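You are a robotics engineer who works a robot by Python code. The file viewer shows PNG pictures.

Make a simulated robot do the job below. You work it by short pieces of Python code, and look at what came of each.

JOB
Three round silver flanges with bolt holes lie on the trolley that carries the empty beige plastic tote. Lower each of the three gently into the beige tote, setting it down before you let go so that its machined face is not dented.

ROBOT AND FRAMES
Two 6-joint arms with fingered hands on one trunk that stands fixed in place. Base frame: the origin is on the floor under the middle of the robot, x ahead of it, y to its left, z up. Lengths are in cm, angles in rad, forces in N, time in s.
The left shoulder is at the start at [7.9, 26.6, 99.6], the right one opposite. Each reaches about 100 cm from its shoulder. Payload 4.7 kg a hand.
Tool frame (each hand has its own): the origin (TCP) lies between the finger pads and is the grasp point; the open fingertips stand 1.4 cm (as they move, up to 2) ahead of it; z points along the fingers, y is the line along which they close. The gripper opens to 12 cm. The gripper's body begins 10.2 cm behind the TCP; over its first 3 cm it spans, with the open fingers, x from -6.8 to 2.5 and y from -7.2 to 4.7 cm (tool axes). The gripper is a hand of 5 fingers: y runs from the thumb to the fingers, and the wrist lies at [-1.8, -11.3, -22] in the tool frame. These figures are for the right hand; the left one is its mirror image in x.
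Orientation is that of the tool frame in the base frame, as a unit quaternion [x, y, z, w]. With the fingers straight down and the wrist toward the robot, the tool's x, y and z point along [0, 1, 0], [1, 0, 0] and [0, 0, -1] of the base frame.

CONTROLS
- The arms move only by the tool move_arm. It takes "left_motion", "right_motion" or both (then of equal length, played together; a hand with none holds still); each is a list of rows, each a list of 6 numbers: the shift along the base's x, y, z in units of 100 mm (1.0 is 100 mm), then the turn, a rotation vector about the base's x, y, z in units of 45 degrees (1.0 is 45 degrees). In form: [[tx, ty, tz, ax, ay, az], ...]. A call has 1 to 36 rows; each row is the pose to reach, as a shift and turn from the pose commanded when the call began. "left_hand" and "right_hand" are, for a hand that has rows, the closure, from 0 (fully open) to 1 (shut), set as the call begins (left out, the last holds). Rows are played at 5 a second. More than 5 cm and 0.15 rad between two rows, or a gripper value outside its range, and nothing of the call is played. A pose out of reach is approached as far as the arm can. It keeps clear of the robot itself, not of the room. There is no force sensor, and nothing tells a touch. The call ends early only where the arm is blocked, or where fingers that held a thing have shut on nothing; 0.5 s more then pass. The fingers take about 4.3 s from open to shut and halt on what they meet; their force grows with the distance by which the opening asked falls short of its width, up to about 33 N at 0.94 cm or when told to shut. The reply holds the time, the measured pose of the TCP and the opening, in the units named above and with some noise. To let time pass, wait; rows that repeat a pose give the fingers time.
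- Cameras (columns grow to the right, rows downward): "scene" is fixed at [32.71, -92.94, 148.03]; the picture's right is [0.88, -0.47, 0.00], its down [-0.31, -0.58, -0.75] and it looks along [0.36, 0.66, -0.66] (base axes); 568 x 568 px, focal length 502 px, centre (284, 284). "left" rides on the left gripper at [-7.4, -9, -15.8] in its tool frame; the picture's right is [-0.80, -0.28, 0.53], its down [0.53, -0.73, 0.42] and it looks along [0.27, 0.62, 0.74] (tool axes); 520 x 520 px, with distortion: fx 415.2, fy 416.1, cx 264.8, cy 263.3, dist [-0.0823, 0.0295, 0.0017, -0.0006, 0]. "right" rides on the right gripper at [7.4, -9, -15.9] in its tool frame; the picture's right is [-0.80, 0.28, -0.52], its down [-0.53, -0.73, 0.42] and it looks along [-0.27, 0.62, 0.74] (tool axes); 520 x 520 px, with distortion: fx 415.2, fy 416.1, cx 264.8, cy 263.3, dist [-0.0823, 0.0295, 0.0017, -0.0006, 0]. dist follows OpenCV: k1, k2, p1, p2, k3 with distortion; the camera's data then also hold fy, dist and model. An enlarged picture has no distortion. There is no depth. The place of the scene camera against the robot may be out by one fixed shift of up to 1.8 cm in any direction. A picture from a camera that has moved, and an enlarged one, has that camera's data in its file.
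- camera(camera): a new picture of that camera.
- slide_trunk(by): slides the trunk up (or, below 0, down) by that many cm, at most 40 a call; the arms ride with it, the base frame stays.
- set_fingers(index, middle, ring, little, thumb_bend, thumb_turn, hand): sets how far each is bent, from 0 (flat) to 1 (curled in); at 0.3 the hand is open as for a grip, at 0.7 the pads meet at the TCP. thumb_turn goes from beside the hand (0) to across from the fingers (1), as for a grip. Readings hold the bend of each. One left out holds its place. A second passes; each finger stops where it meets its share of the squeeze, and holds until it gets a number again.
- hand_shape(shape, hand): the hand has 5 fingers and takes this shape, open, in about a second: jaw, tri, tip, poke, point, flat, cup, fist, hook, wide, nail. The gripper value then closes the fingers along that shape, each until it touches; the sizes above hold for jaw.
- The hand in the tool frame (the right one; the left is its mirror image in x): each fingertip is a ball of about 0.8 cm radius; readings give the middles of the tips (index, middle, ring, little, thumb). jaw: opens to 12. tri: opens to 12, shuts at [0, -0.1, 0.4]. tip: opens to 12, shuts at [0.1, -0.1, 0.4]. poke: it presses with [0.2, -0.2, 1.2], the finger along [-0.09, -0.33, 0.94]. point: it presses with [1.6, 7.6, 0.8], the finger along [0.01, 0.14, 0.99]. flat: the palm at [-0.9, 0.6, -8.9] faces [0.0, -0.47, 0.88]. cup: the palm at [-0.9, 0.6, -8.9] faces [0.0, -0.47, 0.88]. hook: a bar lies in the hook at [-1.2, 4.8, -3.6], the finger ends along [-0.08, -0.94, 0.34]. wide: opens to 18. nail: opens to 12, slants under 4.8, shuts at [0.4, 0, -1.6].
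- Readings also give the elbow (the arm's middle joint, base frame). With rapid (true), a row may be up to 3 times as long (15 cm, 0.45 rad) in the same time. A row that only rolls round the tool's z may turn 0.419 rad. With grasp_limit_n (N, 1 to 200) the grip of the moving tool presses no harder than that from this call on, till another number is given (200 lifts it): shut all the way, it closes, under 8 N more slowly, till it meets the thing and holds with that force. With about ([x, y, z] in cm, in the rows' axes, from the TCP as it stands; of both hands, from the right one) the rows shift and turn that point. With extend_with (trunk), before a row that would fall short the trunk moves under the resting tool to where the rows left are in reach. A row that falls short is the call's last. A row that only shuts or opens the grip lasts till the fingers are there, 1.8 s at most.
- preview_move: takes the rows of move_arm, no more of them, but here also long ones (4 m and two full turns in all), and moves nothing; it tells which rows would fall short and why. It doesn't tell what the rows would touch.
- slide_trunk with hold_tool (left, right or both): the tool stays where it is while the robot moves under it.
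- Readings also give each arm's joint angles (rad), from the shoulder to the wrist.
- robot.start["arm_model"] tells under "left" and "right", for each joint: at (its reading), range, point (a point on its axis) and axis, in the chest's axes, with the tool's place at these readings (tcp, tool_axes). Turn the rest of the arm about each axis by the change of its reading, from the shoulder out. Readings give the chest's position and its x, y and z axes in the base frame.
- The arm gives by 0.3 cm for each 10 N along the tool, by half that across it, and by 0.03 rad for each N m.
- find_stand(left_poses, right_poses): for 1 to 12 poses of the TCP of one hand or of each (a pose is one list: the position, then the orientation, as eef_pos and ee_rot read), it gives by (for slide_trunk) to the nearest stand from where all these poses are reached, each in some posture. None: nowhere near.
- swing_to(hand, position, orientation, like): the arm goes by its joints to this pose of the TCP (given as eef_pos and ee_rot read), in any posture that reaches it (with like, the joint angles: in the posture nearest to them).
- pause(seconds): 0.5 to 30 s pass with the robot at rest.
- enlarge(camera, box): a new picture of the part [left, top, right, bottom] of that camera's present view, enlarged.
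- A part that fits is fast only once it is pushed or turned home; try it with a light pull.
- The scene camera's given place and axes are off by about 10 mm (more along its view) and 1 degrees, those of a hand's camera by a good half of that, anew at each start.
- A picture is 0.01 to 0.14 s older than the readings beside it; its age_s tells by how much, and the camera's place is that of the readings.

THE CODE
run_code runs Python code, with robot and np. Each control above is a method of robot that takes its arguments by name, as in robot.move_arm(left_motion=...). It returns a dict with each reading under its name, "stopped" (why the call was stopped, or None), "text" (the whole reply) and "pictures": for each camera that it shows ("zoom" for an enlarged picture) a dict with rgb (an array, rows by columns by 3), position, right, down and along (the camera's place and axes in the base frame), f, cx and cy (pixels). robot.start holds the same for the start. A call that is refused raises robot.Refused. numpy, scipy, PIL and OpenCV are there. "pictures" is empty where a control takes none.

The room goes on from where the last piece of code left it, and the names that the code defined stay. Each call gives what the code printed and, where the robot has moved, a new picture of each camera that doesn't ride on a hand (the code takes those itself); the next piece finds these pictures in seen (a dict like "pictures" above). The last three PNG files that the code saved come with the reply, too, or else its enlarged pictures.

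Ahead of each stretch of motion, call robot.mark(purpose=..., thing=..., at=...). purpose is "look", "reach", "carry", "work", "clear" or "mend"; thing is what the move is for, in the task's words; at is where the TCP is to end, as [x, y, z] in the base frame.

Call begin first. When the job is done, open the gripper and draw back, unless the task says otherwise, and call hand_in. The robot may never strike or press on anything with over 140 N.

Request:
begin()

```text
The code runs in /workdir/runs/start0.
time_s: 0.0
left_eef_pos: [43.99, 40.48, 107.94]
left_ee_rot: [0.707, 0.707, -0.001, 0.0]
left_width: 11.96
left_shape: jaw
left_bend: [0.3, 0.3, 0.3, 0.3, 0.3, 0.97]
left_fingertips: [[-0.7, 6.84, 0.41], [1.26, 6.77, 0.47], [3.26, 6.92, -0.04], [5.12, 6.66, -2.19], [0.04, -6.9, 0.28]]
left_joint angles: [0.394, 2.368, 0.0, 2.159, 2.082, -0.949, 0.644]
left_elbow: [2.85, 56.44, 129.97]
right_eef_pos: [35.34, -47.96, 119.47]
right_ee_rot: [0.707, 0.707, 0.0, 0.001]
right_width: 11.96
right_shape: jaw
right_bend: [0.3, 0.3, 0.3, 0.3, 0.3, 0.97]
right_fingertips: [[0.61, 6.77, 0.39], [-1.3, 6.78, 0.46], [-3.32, 6.91, 0.05], [-5.14, 6.72, -2.21], [0.0, -6.89, 0.24]]
right_joint angles: [0.932, 2.079, 0.0, 1.899, 2.079, -1.672, 0.543]
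right_elbow: [3.58, -63.64, 120.3]
trunk travel left (down, up): [-47.1, 46.9]
chest position: [0.26, -0.01, 99.35]
chest axes: [[1.0, -0.0004, -0.0016], [0.0004, 1.0, 0.0004], [0.0016, -0.0004, 1.0]]
at 0 s; pictures: scene
```

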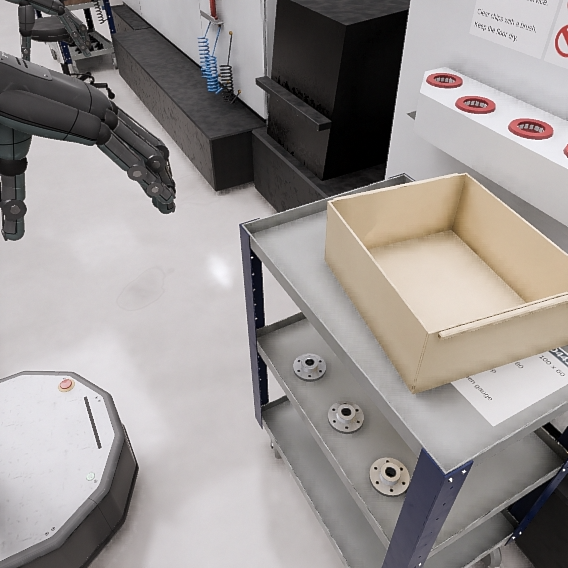

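```python
from PIL import Image
import json
print(robot.start.keys())
print(robot.start['arm_model'])
sc=robot.start['pictures']['scene']
print({k:v for k,v in sc.items() if k!='rgb'})
def save(p,name,s=1):
    im=Image.fromarray(np.asarray(p['rgb']).astype(np.uint8))
    if s!=1: im=im.resize((int(im.width*s),int(im.height*s)),Image.LANCZOS)
    im.save(name)
l=robot.camera(camera='left'); r=robot.camera(camera='right')
print(l['text'])
L0=l['pictures']['left'];R0=r['pictures']['right']
for p in (L0,R0): print({k:v for k,v in p.items() if k!='rgb'})
save(L0,'l.png',1.6);save(R0,'r.png',1.6);save(sc,'s.png',2)
```

```text
dict_keys(['stopped', 'text', 'time_s', 'left_eef_pos', 'left_ee_rot', 'left_width', 'left_shape', 'left_bend', 'left_fingertips', 'left_joint angles', 'left_elbow', 'right_eef_pos', 'right_ee_rot', 'right_width', 'right_shape', 'right_bend', 'right_fingertips', 'right_joint angles', 'right_elbow', 'trunk travel left (down, up)', 'chest position', 'chest axes', 'pictures', 'arm_model'])
{'left': {'at': [0.39479, 2.36859, 0.0, 2.15932, 2.08253, -0.95016, 0.64333], 'range': [[-1.15192, 2.96706], [-0.40143, 2.56563], [0.0, 0.0], [0.03491, 2.51327], [-2.86234, 2.86234], [-2.00713, 2.00713], [-3.00197, 3.00197]], 'point': [[6.84, 19.16, 0.04], [7.7, 26.67, 0.2], [5.34, 35.75, 8.91], [2.8, 56.59, 30.43], [13.04, 53.2, 32.19], [32.33, 42.38, 30.62], [35.64, 42.37, 26.24]], 'axis': [[0.0005, -0.9554, -0.2952], [0.9225, -0.1135, 0.3689], [0.0, 0.0, 0.0], [0.3389, 0.6956, -0.6334], [-0.8698, 0.4882, 0.0707], [-0.4785, -0.8001, -0.3616], [-0.6035, 0.0005, 0.7974]], 'slides': [False, False, False, False, False, False, False], 'tcp': [43.71, 40.58, 8.62], 'tool_axes': [[0.0003, 1.0, -0.0005], [1.0, -0.0003, 0.0021], [0.0021, -0.0005, -1.0]]}, 'right': {'at': [0.93131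, 2.07956, 0.0, 1.89857, 2.07851, -1.6729, 0.5428], 'range': [[-1.15192, 2.96706], [-0.40143, 2.56563], [0.0, 0.0], [0.03491, 2.51327], [-2.86234, 2.86234], [-2.00713, 2.00713], [-3.00197, 3.00197]], 'point': [[6.84, -19.09, 0.05], [8.63, -26.38, 0.92], [6.5, -37.88, 6.13], [3.44, -63.95, 20.79], [9.99, -61.09, 29.05], [23.68, -49.7, 42.25], [27.01, -49.7, 37.87]], 'axis': [[-0.0005, -0.9552, 0.2959], [-0.5956, -0.2374, -0.7674], [0.0, 0.0, 0.0], [-0.7857, 0.3707, 0.4952], [0.6177, 0.5139, 0.5953], [0.4116, -0.8563, 0.3121], [0.6038, -0.0004, -0.7972]], 'slides': [False, False, False, False, False, False, False], 'tcp': [35.08, -47.92, 20.25], 'tool_axes': [[0.0003, 1.0, -0.0003], [1.0, -0.0003, 0.0024], [0.0024, -0.0003, -1.0]]}}
{'position': array([ 32.71, -92.94, 148.03]), 'right': array([ 0.8807, -0.4737,  0.    ]), 'down': array([-0.3122, -0.5804, -0.7521]), 'along': array([ 0.3563,  0.6623, -0.6591]), 'f': 501.7, 'cx': 284.0, 'cy': 284.0, 'age_s': 0.04}
taken
{'position': array([ 34.96,  33.07, 123.8 ]), 'right': array([-0.279 , -0.8036, -0.5258]), 'down': array([-0.7334,  0.5317, -0.4235]), 'along': array([ 0.6199,  0.2674, -0.7378]), 'f': 415.2, 'cx': 264.8, 'cy': 263.3, 'fy': 416.1, 'dist': array([-0.0823,  0.0295,  0.0017, -0.0006,  0.    ]), 'model': 'radial', 'age_s': 0.029}
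{'position': array([ 26.5 , -40.6 , 135.44]), 'right': array([ 0.2784, -0.8049,  0.5239]), 'down': array([-0.7334, -0.5304, -0.4252]), 'along': array([ 0.6202, -0.2659, -0.738 ]), 'f': 415.2, 'cx': 264.8, 'cy': 263.3, 'fy': 416.1, 'dist': array([-0.0823,  0.0295,  0.0017, -0.0006,  0.    ]), 'model': 'radial', 'age_s': 0.049}
at 0 s; pictures: l.png, r.png, s.png
```

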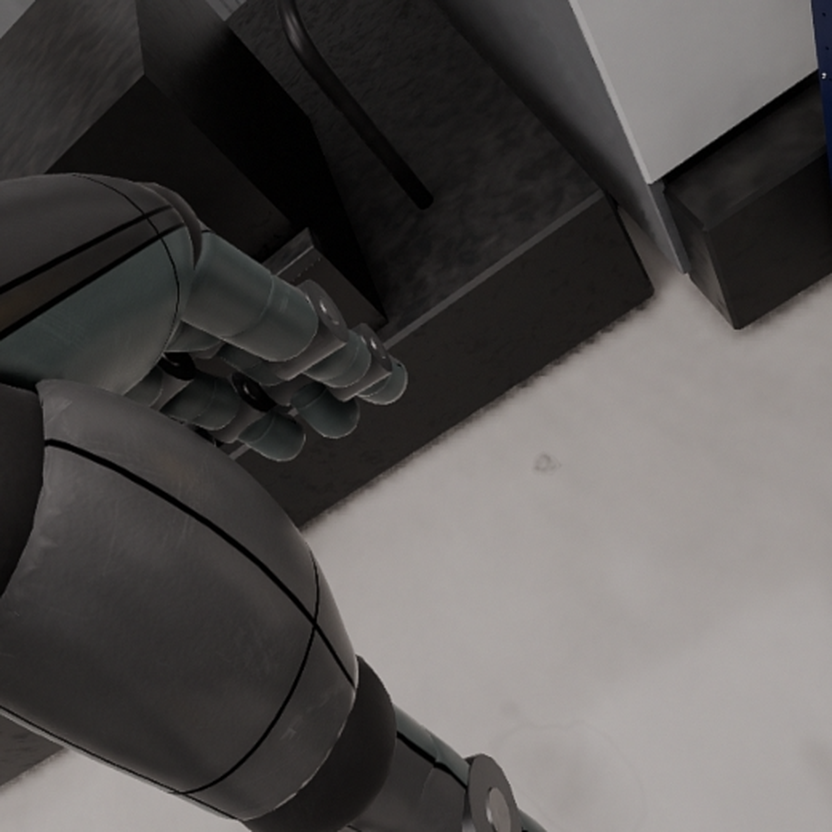

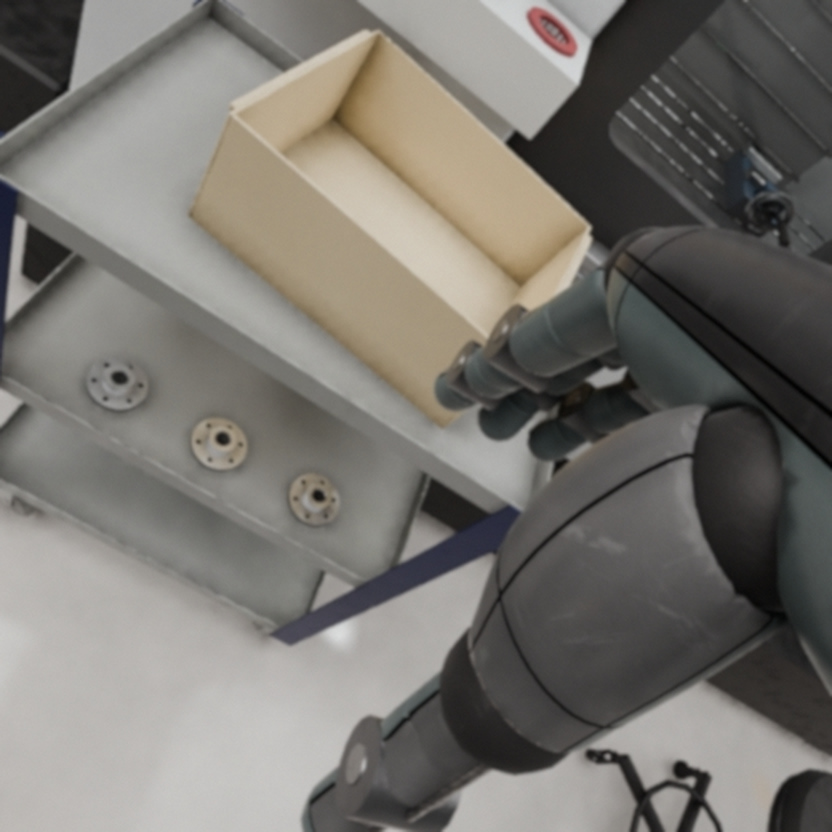

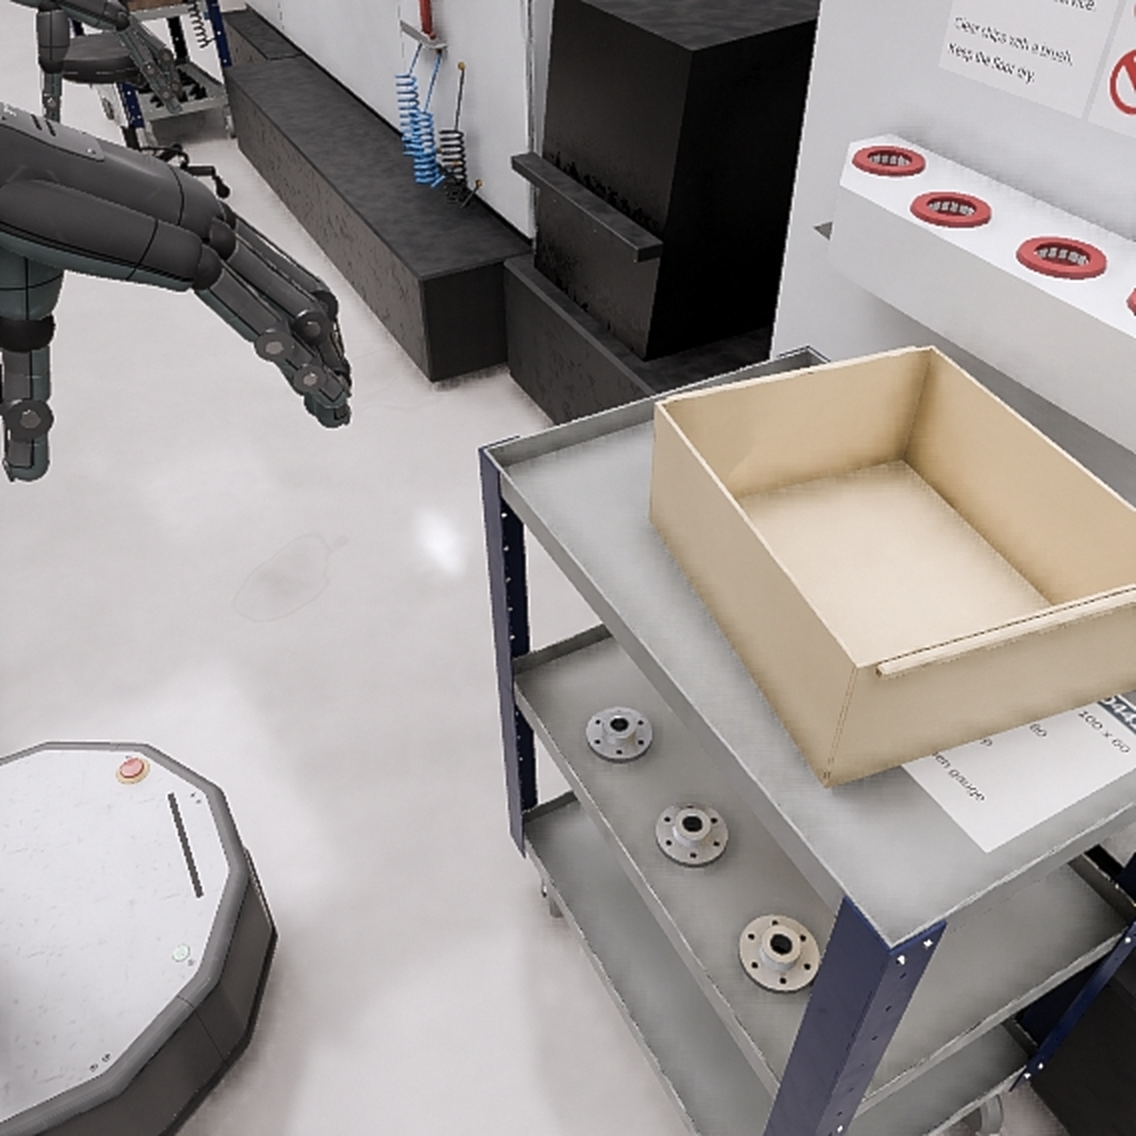

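```python
z1=robot.enlarge(camera='scene',box=[270,330,440,500])['pictures']['zoom']
z2=robot.enlarge(camera='right',box=[40,190,230,380])['pictures']['zoom']
for p in (z1,z2): print(p['rgb'].shape,{k:v for k,v in p.items() if k!='rgb'})
save(z1,'z1.png',2);save(z2,'z2.png',2)
```

```text
(568, 568, 3) {'position': array([ 32.71, -92.94, 148.03]), 'right': array([ 0.8807, -0.4737,  0.    ]), 'down': array([-0.3122, -0.5804, -0.7521]), 'along': array([ 0.3563,  0.6623, -0.6591]), 'f': 1676.3, 'cx': 46.8, 'cy': -153.7, 'age_s': 0.04}
(520, 520, 3) {'position': array([ 26.5 , -40.6 , 135.44]), 'right': array([ 0.2784, -0.8049,  0.5239]), 'down': array([-0.7334, -0.5304, -0.4252]), 'along': array([ 0.6202, -0.2659, -0.738 ]), 'f': 1102.4, 'cx': 612.3, 'cy': 201.5, 'age_s': 0.049}
at 0 s; pictures: z1.png, z2.png
```

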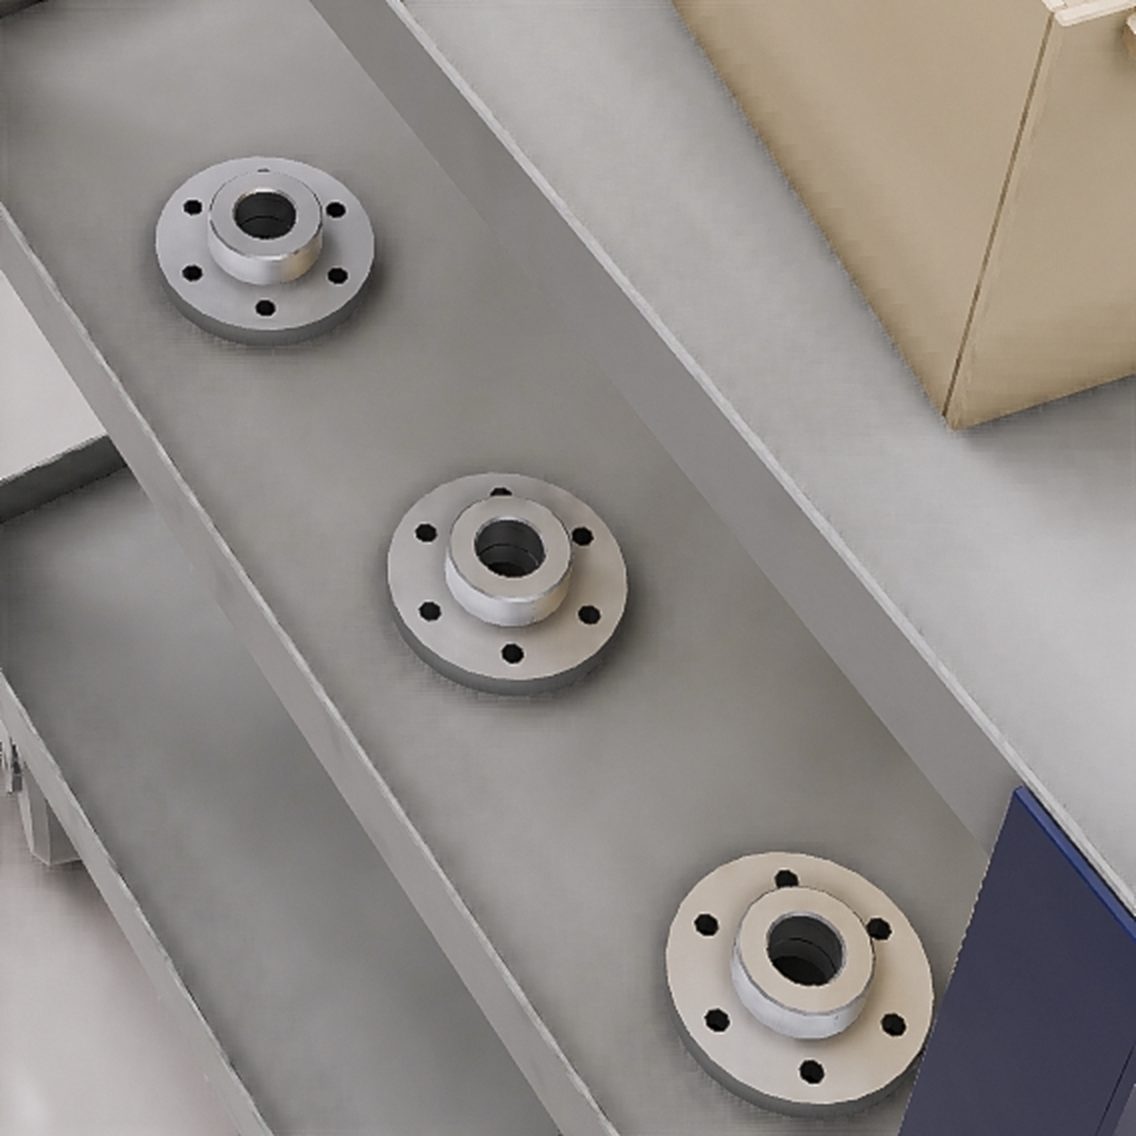

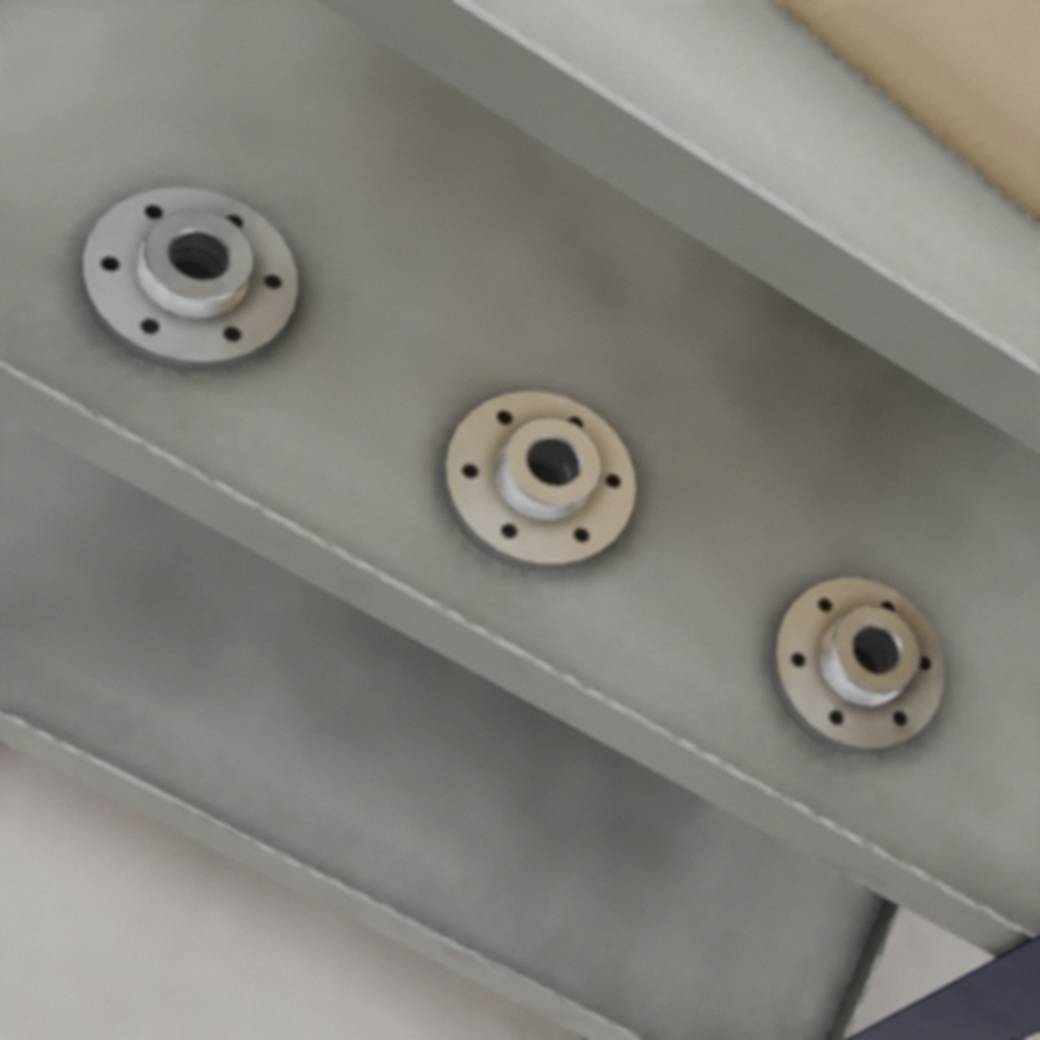

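```python
import cv2
from scipy.spatial.transform import Rotation as Rot
np.set_printoptions(precision=2,suppress=True,linewidth=160)
def ray(p,u,v):
    fy=p.get('fy',p['f'])
    if 'dist' in p and p['dist'] is not None:
        K=np.array([[p['f'],0,p['cx']],[0,fy,p['cy']],[0,0,1]])
        x,y=cv2.undistortPoints(np.array([[[u,v]]],float),K,np.array(p['dist'],float))[0,0]
    else:
        x=(u-p['cx'])/p['f'];y=(v-p['cy'])/fy
    d=x*np.array(p['right'])+y*np.array(p['down'])+np.array(p['along'])
    return np.array(p['position'],float),d/np.linalg.norm(d)
def tri(*rs):
    A=np.zeros((3,3));b=np.zeros(3)
    for o,d in rs:
        M=np.eye(3)-np.outer(d,d);A+=M;b+=M@o
    X=np.linalg.solve(A,b)
    return X,[round(float(np.linalg.norm(np.cross(X-o,d))),2) for o,d in rs]
def onz(p,u,v,z):
    o,d=ray(p,u,v);return o+d*(z-o[2])/d[2]
def proj(p,X):
    X=np.atleast_2d(np.array(X,float))-p['position']
    x=X@p['right']/(X@p['along']);y=X@p['down']/(X@p['along'])
    if 'dist' in p and p['dist'] is not None:
        k1,k2,p1,p2,k3=p['dist'];r2=x*x+y*y;k=1+k1*r2+k2*r2*r2
        x,y=x*k+2*p1*x*y+p2*(r2+2*x*x),y*k+p1*(r2+2*y*y)+2*p2*x*y
    return np.c_[x*p['f']+p['cx'],y*p.get('fy',p['f'])+p['cy']]
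for n,a,b in [('A hub',(265,213),(198,255)),('B hub',(509,547),(554,461)),('C hub',(806,949),(877,650))]:
    print(n,tri(ray(z1,a[0]/2,a[1]/2),ray(z2,b[0]/2,b[1]/2)))
pts={'top FL':((484,450),(-8,150)),'top BL':((808,349),(211,2)),'top FR':((892,948),(545,490)),
'tote top FL':((658,402),(233,110)),'tote top BL':((931,348),(378,33)),'tote bot FL':((650,519),(191,213)),'tote bot FR':((828,787),(443,427)),'tote in BL':((905,460),(336,119))}
for n,(a,b) in pts.items():
    print(n,tri(ray(sc,a[0]/2,a[1]/2),ray(R0,b[0]/1.6,b[1]/1.6)))
```

```text
A hub (array([ 73.45, -28.11,  55.23]), [1.36, 1.36])
B hub (array([ 73.69, -43.52,  54.8 ]), [1.21, 1.21])
C hub (array([ 73.94, -59.06,  54.34]), [1.14, 1.14])
top FL (array([ 64.72, -14.8 ,  89.59]), [0.64, 0.64])
top BL (array([107.71, -12.44,  86.92]), [2.16, 2.16])
top FR (array([ 67.63, -73.76,  86.73]), [0.9, 0.9])
tote top FL (array([ 76.47, -27.87,  98.29]), [1.19, 1.19])
tote top BL (array([105.68, -32.02,  97.67]), [1.59, 1.59])
tote bot FL (array([ 76.26, -28.02,  85.03]), [1.14, 1.14])
tote bot FR (array([ 71.66, -61.39,  84.16]), [0.97, 0.97])
tote in BL (array([105.1 , -32.88,  85.1 ]), [1.49, 1.49])
at 0 s; pictures: none, as the robot has not moved
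```

```python
def zoom(cam,u,v,h):
    W=568 if cam=='scene' else 520
    l=int(round(min(max(u-h,0),W-2*h)));t=int(round(min(max(v-h,0),W-2*h)))
    return robot.enlarge(camera=cam,box=[l,t,l+2*h,t+2*h])['pictures']['zoom']
def sheet(ps,name,cols=3,s=1):
    ims=[np.asarray(p['rgb']).astype(np.uint8) if isinstance(p,dict) else p for p in ps]
    h=max(i.shape[0] for i in ims);w=max(i.shape[1] for i in ims)
    rows=(len(ims)+cols-1)//cols
    S=np.zeros((rows*h,cols*w,3),np.uint8)
    for k,i in enumerate(ims): S[(k//cols)*h:(k//cols)*h+i.shape[0],(k%cols)*w:(k%cols)*w+i.shape[1]]=i
    im=Image.fromarray(S)
    if s!=1: im=im.resize((int(im.width*s),int(im.height*s)),Image.LANCZOS)
    im.save(name)
SF=[zoom('scene',*c,30) for c in [(309,367),(346,417),(390,476)]]
RF=[zoom('right',*c,30) for c in [(73,240),(137,278),(197,312)]]
sheet(SF+RF,'fl.png')
SQ=[zoom('scene',*c,100) for c in [(330,270),(468,260),(468,400),(100,150)]]
sheet(SQ,'sq.png',2,1.4)
RQ=[zoom('right',*c,100) for c in [(100,100),(280,110),(100,300),(270,300)]]
sheet(RQ,'rq.png',2,1.5)
print(robot.camera(camera='scene').keys())
```

```text
dict_keys(['stopped', 'text', 'taken', 'pictures'])
at 0 s; pictures: fl.png, sq.png, rq.png
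```

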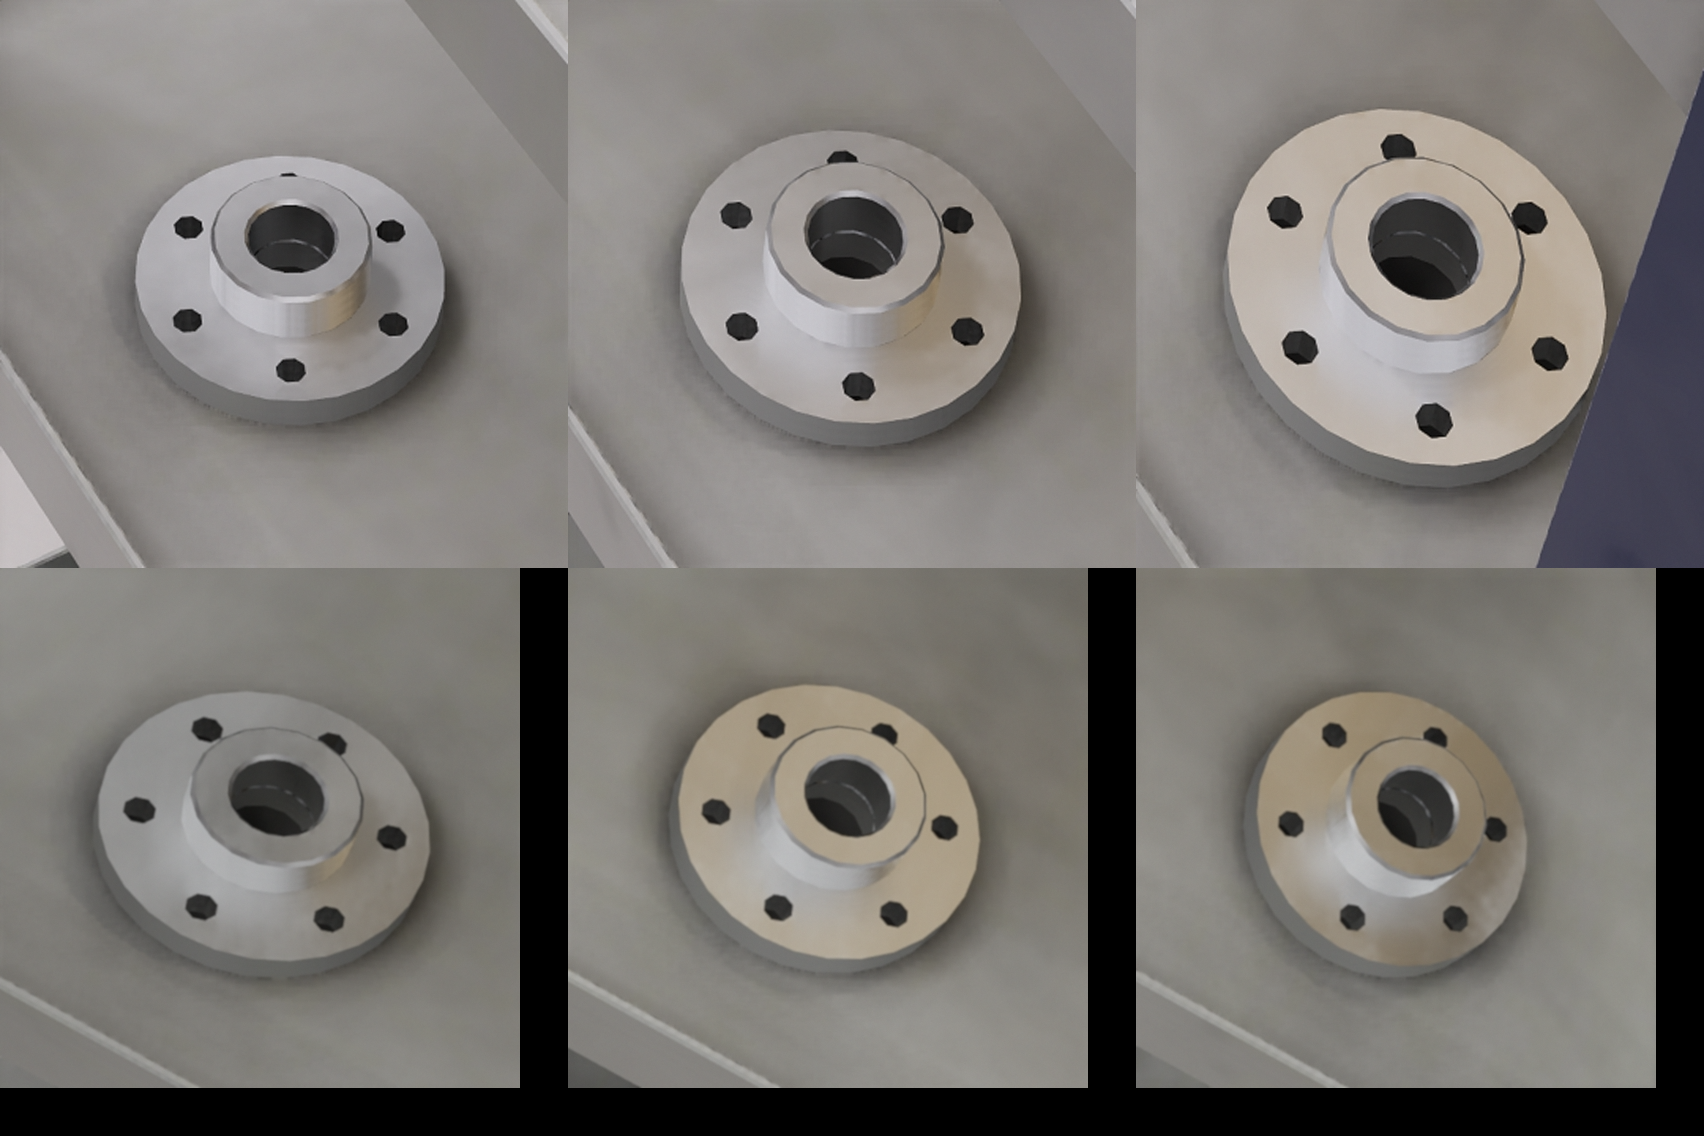

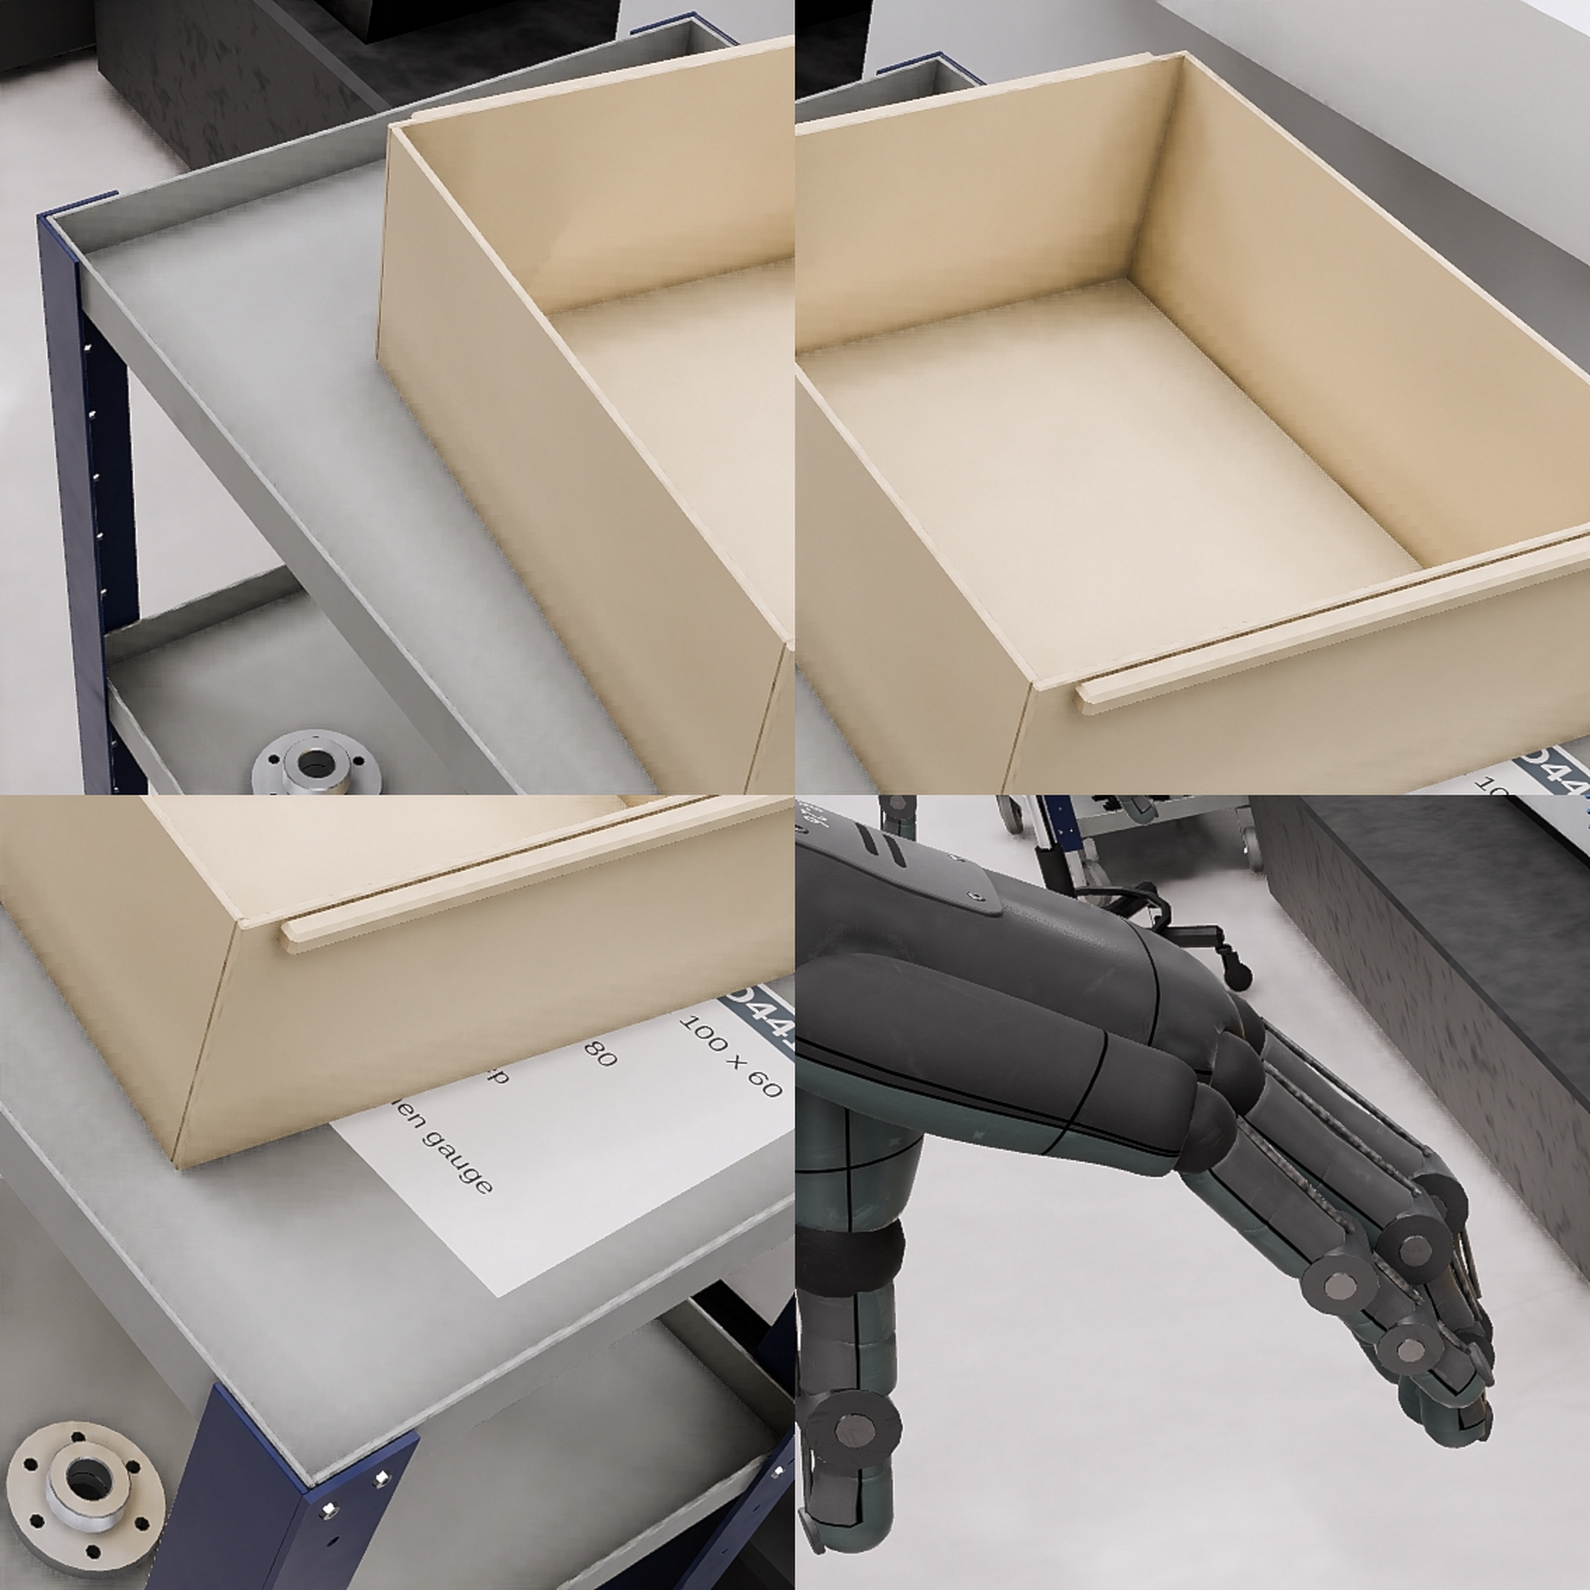

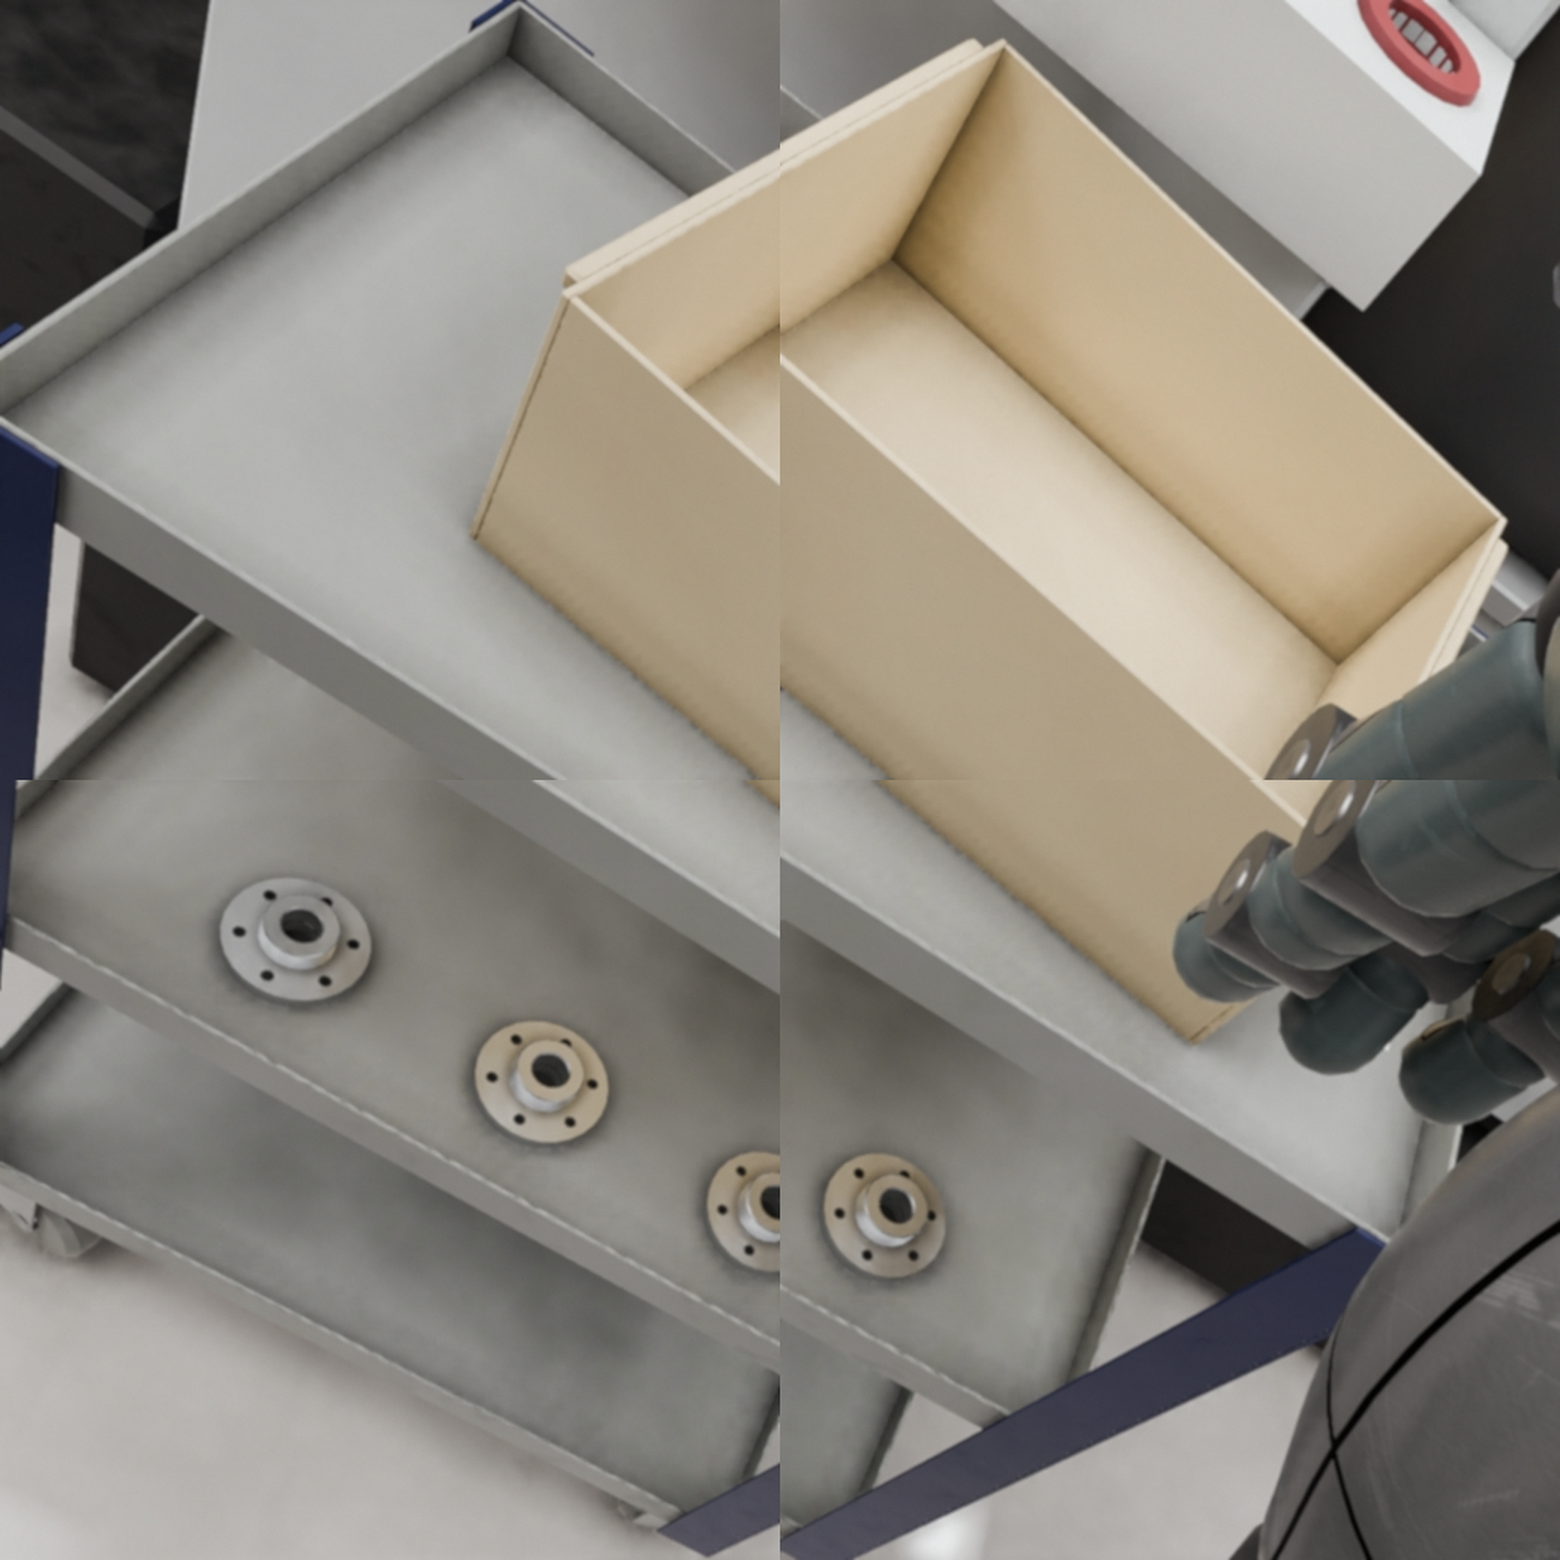

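```python
from scipy.optimize import least_squares
def nrm(p,u,v):
    o,d=ray(p,u,v);B=np.array([p['right'],p['down'],p['along']]);c=np.linalg.solve(B.T,d);return c[:2]/c[2]
def basis(p):
    B=np.array([p['right'],p['down'],p['along']]).T;U,_,V=np.linalg.svd(B);return U@V
P={};PRI={}
def par(n,v,s=None):
    P[n]=float(v)
    if s: PRI[n]=(float(v),s)
for i in range(3):
    par(f'sp{i}',0,1.3);par(f'sr{i}',0,np.radians(.8));par(f'rp{i}',0,.45);par(f'rr{i}',0,np.radians(.5))
for k,(x,y) in zip('ABC',[(73.5,-28),(73.7,-43.5),(73.9,-59)]):
    par(k+'x',x);par(k+'y',y);par(k+'a',0)
par('zd',53);par('rb',3);par('hh',1.5)
par('tx',89);par('ty',-47);par('ta',-.13);par('tw',15);par('tl',17);par('tz0',85);par('tz1',98);par('tt',.35,.1);par('tf',.35,.2)
par('kx',87);par('ky',-44);par('ka',.03);par('kw',21);par('kl',30);par('kz',88)
def corr(p,cam,Q=None,view=None):
    Q=Q or P;c=cam[0];B=basis(p)
    pos=np.array(p['position'])+B@np.array([Q[f'{c}p{i}'] for i in range(3)])
    rv=np.array([Q[f'{c}r{i}'] for i in range(3)])
    if view is not None and f'v{view}r0' in Q:
        rv=rv+np.array([Q[f'v{view}r{i}'] for i in range(3)]);pos=pos+np.array([Q[f'v{view}p{i}'] for i in range(3)])
    B2=B@Rot.from_rotvec(rv).as_matrix()
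    q=dict(p);q.update(position=pos,right=B2[:,0],down=B2[:,1],along=B2[:,2]);return q
def hole(k,j,zn='zd'): return lambda Q:np.array([Q[k+'x']+Q['rb']*np.cos(Q[k+'a']+j*np.pi/3),Q[k+'y']+Q['rb']*np.sin(Q[k+'a']+j*np.pi/3),Q[zn]])
def hub(k,zn='zd'): return lambda Q:np.array([Q[k+'x'],Q[k+'y'],Q[zn]+Q['hh']])
def tote(sx,sy,top,inner=0):
    def f(Q):
        a=Q['ta'];x=sx*(Q['tw']-inner*Q['tt']);y=sy*(Q['tl']-inner*Q['tt'])
        return np.array([Q['tx']+x*np.cos(a)-y*np.sin(a),Q['ty']+x*np.sin(a)+y*np.cos(a),Q['tz1'] if top else Q['tz0']+(inner==1)*Q['tf']])
    return f
def trol(sx,sy):
    def f(Q):
        a=Q['ka'];x=sx*Q['kw'];y=sy*Q['kl']
        return np.array([Q['kx']+x*np.cos(a)-y*np.sin(a),Q['ky']+x*np.sin(a)+y*np.cos(a),Q['kz']])
    return f
OBS=[]
def obs(p,cam,u,v,fn,sig,name='',view=None): OBS.append(({k:w for k,w in p.items() if k!='rgb'},cam,nrm(p,u,v),fn,sig,name,view))
# scene holes: j=0 is +x : upper right; 1 top; 2 upper-left; 3 lower-left; 4 bottom; 5 lower right
sh={'A':{0:(390.5,231),2:(188.5,227.5),3:(187.5,320.5),4:(290.5,370),5:(393,324.5)},
'B':{0:(958,220),2:(736,215),3:(742,326.5),4:(858.5,386.5),5:(967.5,331.5)},
'C':{0:(1529.5,218),1:(1397.5,149),2:(1285,212),3:(1300,347.5),4:(1434.5,420.5),5:(1550,354)}}
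shub={'A':(291,236),'B':(856,234.5),'C':(1426,246)}
rh={'A':{1:(207,729),2:(139.5,810),3:(201.5,907),4:(329,919),5:(391,838)},
'B':{1:(771,726),2:(716,811.5),3:(778,908),4:(894,914),5:(944.5,827.5)},
'C':{1:(1334.5,735),2:(1291,824),3:(1352.5,917.5),4:(1455,918.5),5:(1495,829.5)}}
rhub={'A':(278,795.5),'B':(850,795.5),'C':(1418.5,807)}
for i,k in enumerate('ABC'):
    for j,(u,v) in sh[k].items(): obs(SF[i],'scene',u-568*i,v,hole(k,j),4e-4,f's{k}{j}')
    obs(SF[i],'scene',shub[k][0]-568*i,shub[k][1],hub(k),6e-4,'shub'+k)
    for j,(u,v) in rh[k].items(): obs(RF[i],'right',u-568*i,v-568,hole(k,j),5e-4,f'r{k}{j}',0)
    obs(RF[i],'right',rhub[k][0]-568*i,rhub[k][1]-568,hub(k),7e-4,'rhub'+k,0)
def sq(u,v,fn,n,s=1e-3):
    u/=1.4;v/=1.4;i=int(u//568)+2*int(v//568);obs(SQ[i],'scene',u%568,v%568,fn,s,'s'+n)
def rq(u,v,fn,n,s=1.2e-3,view=0):
    u/=1.5;v/=1.5;i=int(u//520)+2*int(v//520);obs(RQ[i],'right',u%520,v%520,fn,s,'r'+n,view)
sq(401,127,tote(-1,1,1,1),'FLt');sq(1184,57,tote(1,1,1,1),'BLt');sq(1127,277,tote(1,1,0,1),'BLb');sq(1036,686,tote(-1,-1,1,.2),'FRt');sq(377,360,tote(-1,1,0),'FLb');sq(176,1169,tote(-1,-1,0),'FRb')
rq(577,296,tote(-1,1,1,1),'FLt');rq(1004,48,tote(1,1,1,1),'BLt');rq(892,258,tote(1,1,0,1),'BLb');rq(1498,521,tote(1,-1,1,1),'BRt');rq(1339,661,tote(1,-1,0,1),'BRb');rq(472,537,tote(-1,1,0),'FLb');rq(1195,1044,tote(-1,-1,0),'FRb')
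sq(50,217,trol(-1,1),'kFL');sq(692,19,trol(1,1),'kBL');sq(313,1483,trol(-1,-1),'kFR');rq(521,8,trol(1,1),'kBL')
st=robot.start
def toolpt(r,side,v): return np.array(r[side+'_eef_pos'])+Rot.from_quat(r[side+'_ee_rot']).apply(v)
def const(X): return lambda Q:X
ft=st['right_fingertips']
sq(850,1512,const(toolpt(st,'right',ft[4])),'thumb',5e-3)
for i,(u,v) in enumerate([(1222,950),(1332,1022),(1452,1072)]): rq(u,v,const(toolpt(st,'right',ft[i])),f'tip{i}',8e-3,None)
def addview(n):
    for i in range(3): par(f'v{n}p{i}',0,.05);par(f'v{n}r{i}',0,.0015)
addview(0)
def solve(show=True):
    names=list(P)
    def res(x):
        Q=dict(zip(names,x));r=[];cache={}
        for p,cam,n,fn,s,_,view in OBS:
            key=(cam,view,tuple(p['position']),tuple(p['along']))
            if key not in cache: cache[key]=corr(p,cam,Q,view)
            q=cache[key];X=fn(Q)-q['position'];z=X@q['along']
            r+= [(X@q['right']/z-n[0])/s,(X@q['down']/z-n[1])/s]
        r+=[(Q[n]-m)/s for n,(m,s) in PRI.items()]
        return np.array(r)
    S=least_squares(res,[P[n] for n in names],x_scale='jac')
    P.update(zip(names,S.x));sd=np.sqrt(np.diag(np.linalg.pinv(S.jac.T@S.jac)))
    if show:
        print('cost',S.cost,len(S.fun))
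        print('; '.join(f'{n}={P[n]:.3f}±{s:.3f}' for n,s in zip(names,sd) if n[0]!='v'))
        print([(o[5],S.fun[2*i:2*i+2].round(1)) for i,o in enumerate(OBS) if np.abs(S.fun[2*i:2*i+2]).max()>2])
solve()
```

```text
cost 9.790702103839804 136
sp0=0.600±0.513; sr0=-0.015±0.002; rp0=0.006±0.148; rr0=0.003±0.004; sp1=1.242±0.283; sr1=-0.007±0.006; rp1=0.266±0.152; rr1=0.000±0.004; sp2=0.418±0.787; sr2=0.004±0.005; rp2=-0.094±0.289; rr2=0.006±0.005; Ax=74.515±0.842; Ay=-27.724±0.469; Aa=0.002±0.009; Bx=74.545±0.814; By=-43.742±0.328; Ba=0.002±0.009; Cx=74.574±0.802; Cy=-59.747±0.403; Ca=0.002±0.008; zd=49.555±1.419; rb=3.045±0.055; hh=1.582±0.059; tx=89.077±1.025; ty=-47.205±0.385; ta=-0.152±0.007; tw=14.888±0.264; tl=17.337±0.303; tz0=82.226±0.815; tz1=96.105±0.581; tt=0.326±0.049; tf=0.535±0.102; kx=87.260±1.039; ky=-43.956±0.398; ka=0.002±0.007; kw=21.303±0.398; kl=31.381±0.561; kz=85.244±0.798
[]
at 0 s; pictures: none, as the robot has not moved
```

```python
def onx(p,u,v,x):
    o,d=ray(p,u,v);return o+d*(x-o[0])/d[0]
xf=P['kx']-P['kw']
def RQp(u,v):
    u/=1.5;v/=1.5;i=int(u//520)+2*int(v//520);return corr(RQ[i],'right',view=0),u%520,v%520
for n,uv in [('top rim',(400,670)),('top bottom',(205,617)),('top bottom',(1165,1160)),('mid rim',(420,1148)),('mid bottom',(62,983)),('mid bottom',(985,1427)),('mid rim',(1012,1413)),('post edge',(57,468)),('post edge',(1350,1232))]:
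    print(n,onx(*RQp(*uv),xf))
q=corr(SF[1],'scene');c=np.array([P['Bx'],P['By']])
for n,uv,z in [('disc L',(681,270),0),('disc R',(1021,283),0),('disc bottom',(860,422),0),('hub L',(766,232),1.5),('hub R',(944,240),1.5),('bore',(805,232),1.58)]:
    print(n,np.linalg.norm(onz(q,uv[0]-568,uv[1],P['zd']+z)[:2]-c))
for t in (1,1.2,1.4): print(t,np.linalg.norm(onz(q,855-568,446,P['zd']-t)[:2]-c))
for s in [(-1,1),(-1,-1),(1,-1),(1,1)]: print(tote(*s,1)(P))
def ori(tilt=0,yaw=0,roll=0):
    R0_=Rot.from_matrix(np.array([[0,1,0],[1,0,0],[0,0,-1]]).T)
    return Rot.from_euler('z',yaw,degrees=True)*Rot.from_euler('y',-tilt,degrees=True)*Rot.from_euler('x',roll,degrees=True)*R0_
def pose(p,R): return [float(a) for a in p]+[float(a) for a in R.as_quat()]
for tilt in (0,10,20):
  for yaw in (0,-15):
    g=[pose([74.5,y,51],ori(tilt,yaw)) for y in (-27.7,-43.7,-59.7)]
    t=[pose([x,y,z],ori(tilt,yaw)) for x,y in ((88,-37),(86.5,-46),(85,-55)) for z in (85,102)]
    print(tilt,yaw,[robot.find_stand(right_poses=a)['text'] for a in (g,t,g+t)])
```

```text
top rim [ 65.96 -29.95  85.33]
top bottom [ 65.96 -22.48  81.49]
top bottom [ 65.96 -63.    81.37]
mid rim [ 65.96 -39.92  51.37]
mid bottom [ 65.96 -19.61  47.73]
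mid bottom [ 65.96 -71.01  48.61]
mid rim [ 65.96 -71.07  52.06]
post edge [ 65.96 -16.33  84.45]
post edge [ 65.96 -71.31  84.13]
disc L 4.007831774035152
disc R 3.999032164332021
disc bottom 3.972655421926351
hub L 2.091832636886051
hub R 2.06305387930752
bore 1.1858550161394448
1 3.9863047858499674
1.2 3.8638712180751353
1.4 3.7415530874351433
[ 76.98 -27.82  96.11]
[ 71.74 -62.1   96.11]
[101.18 -66.59  96.11]
[106.41 -32.32  96.11]
0 0 ['by: -20.0', 'by: None', 'by: None']
0 -15 ['by: -20.0', 'by: 10.0', 'by: None']
10 0 ['by: -20.0', 'by: 10.0', 'by: 0.0']
10 -15 ['by: -20.0', 'by: 10.0', 'by: 0.0']
20 0 ['by: -20.0', 'by: 10.0', 'by: 0.0']
20 -15 ['by: -10.0', 'by: 10.0', 'by: 0.0']
at 0 s; pictures: scene
```

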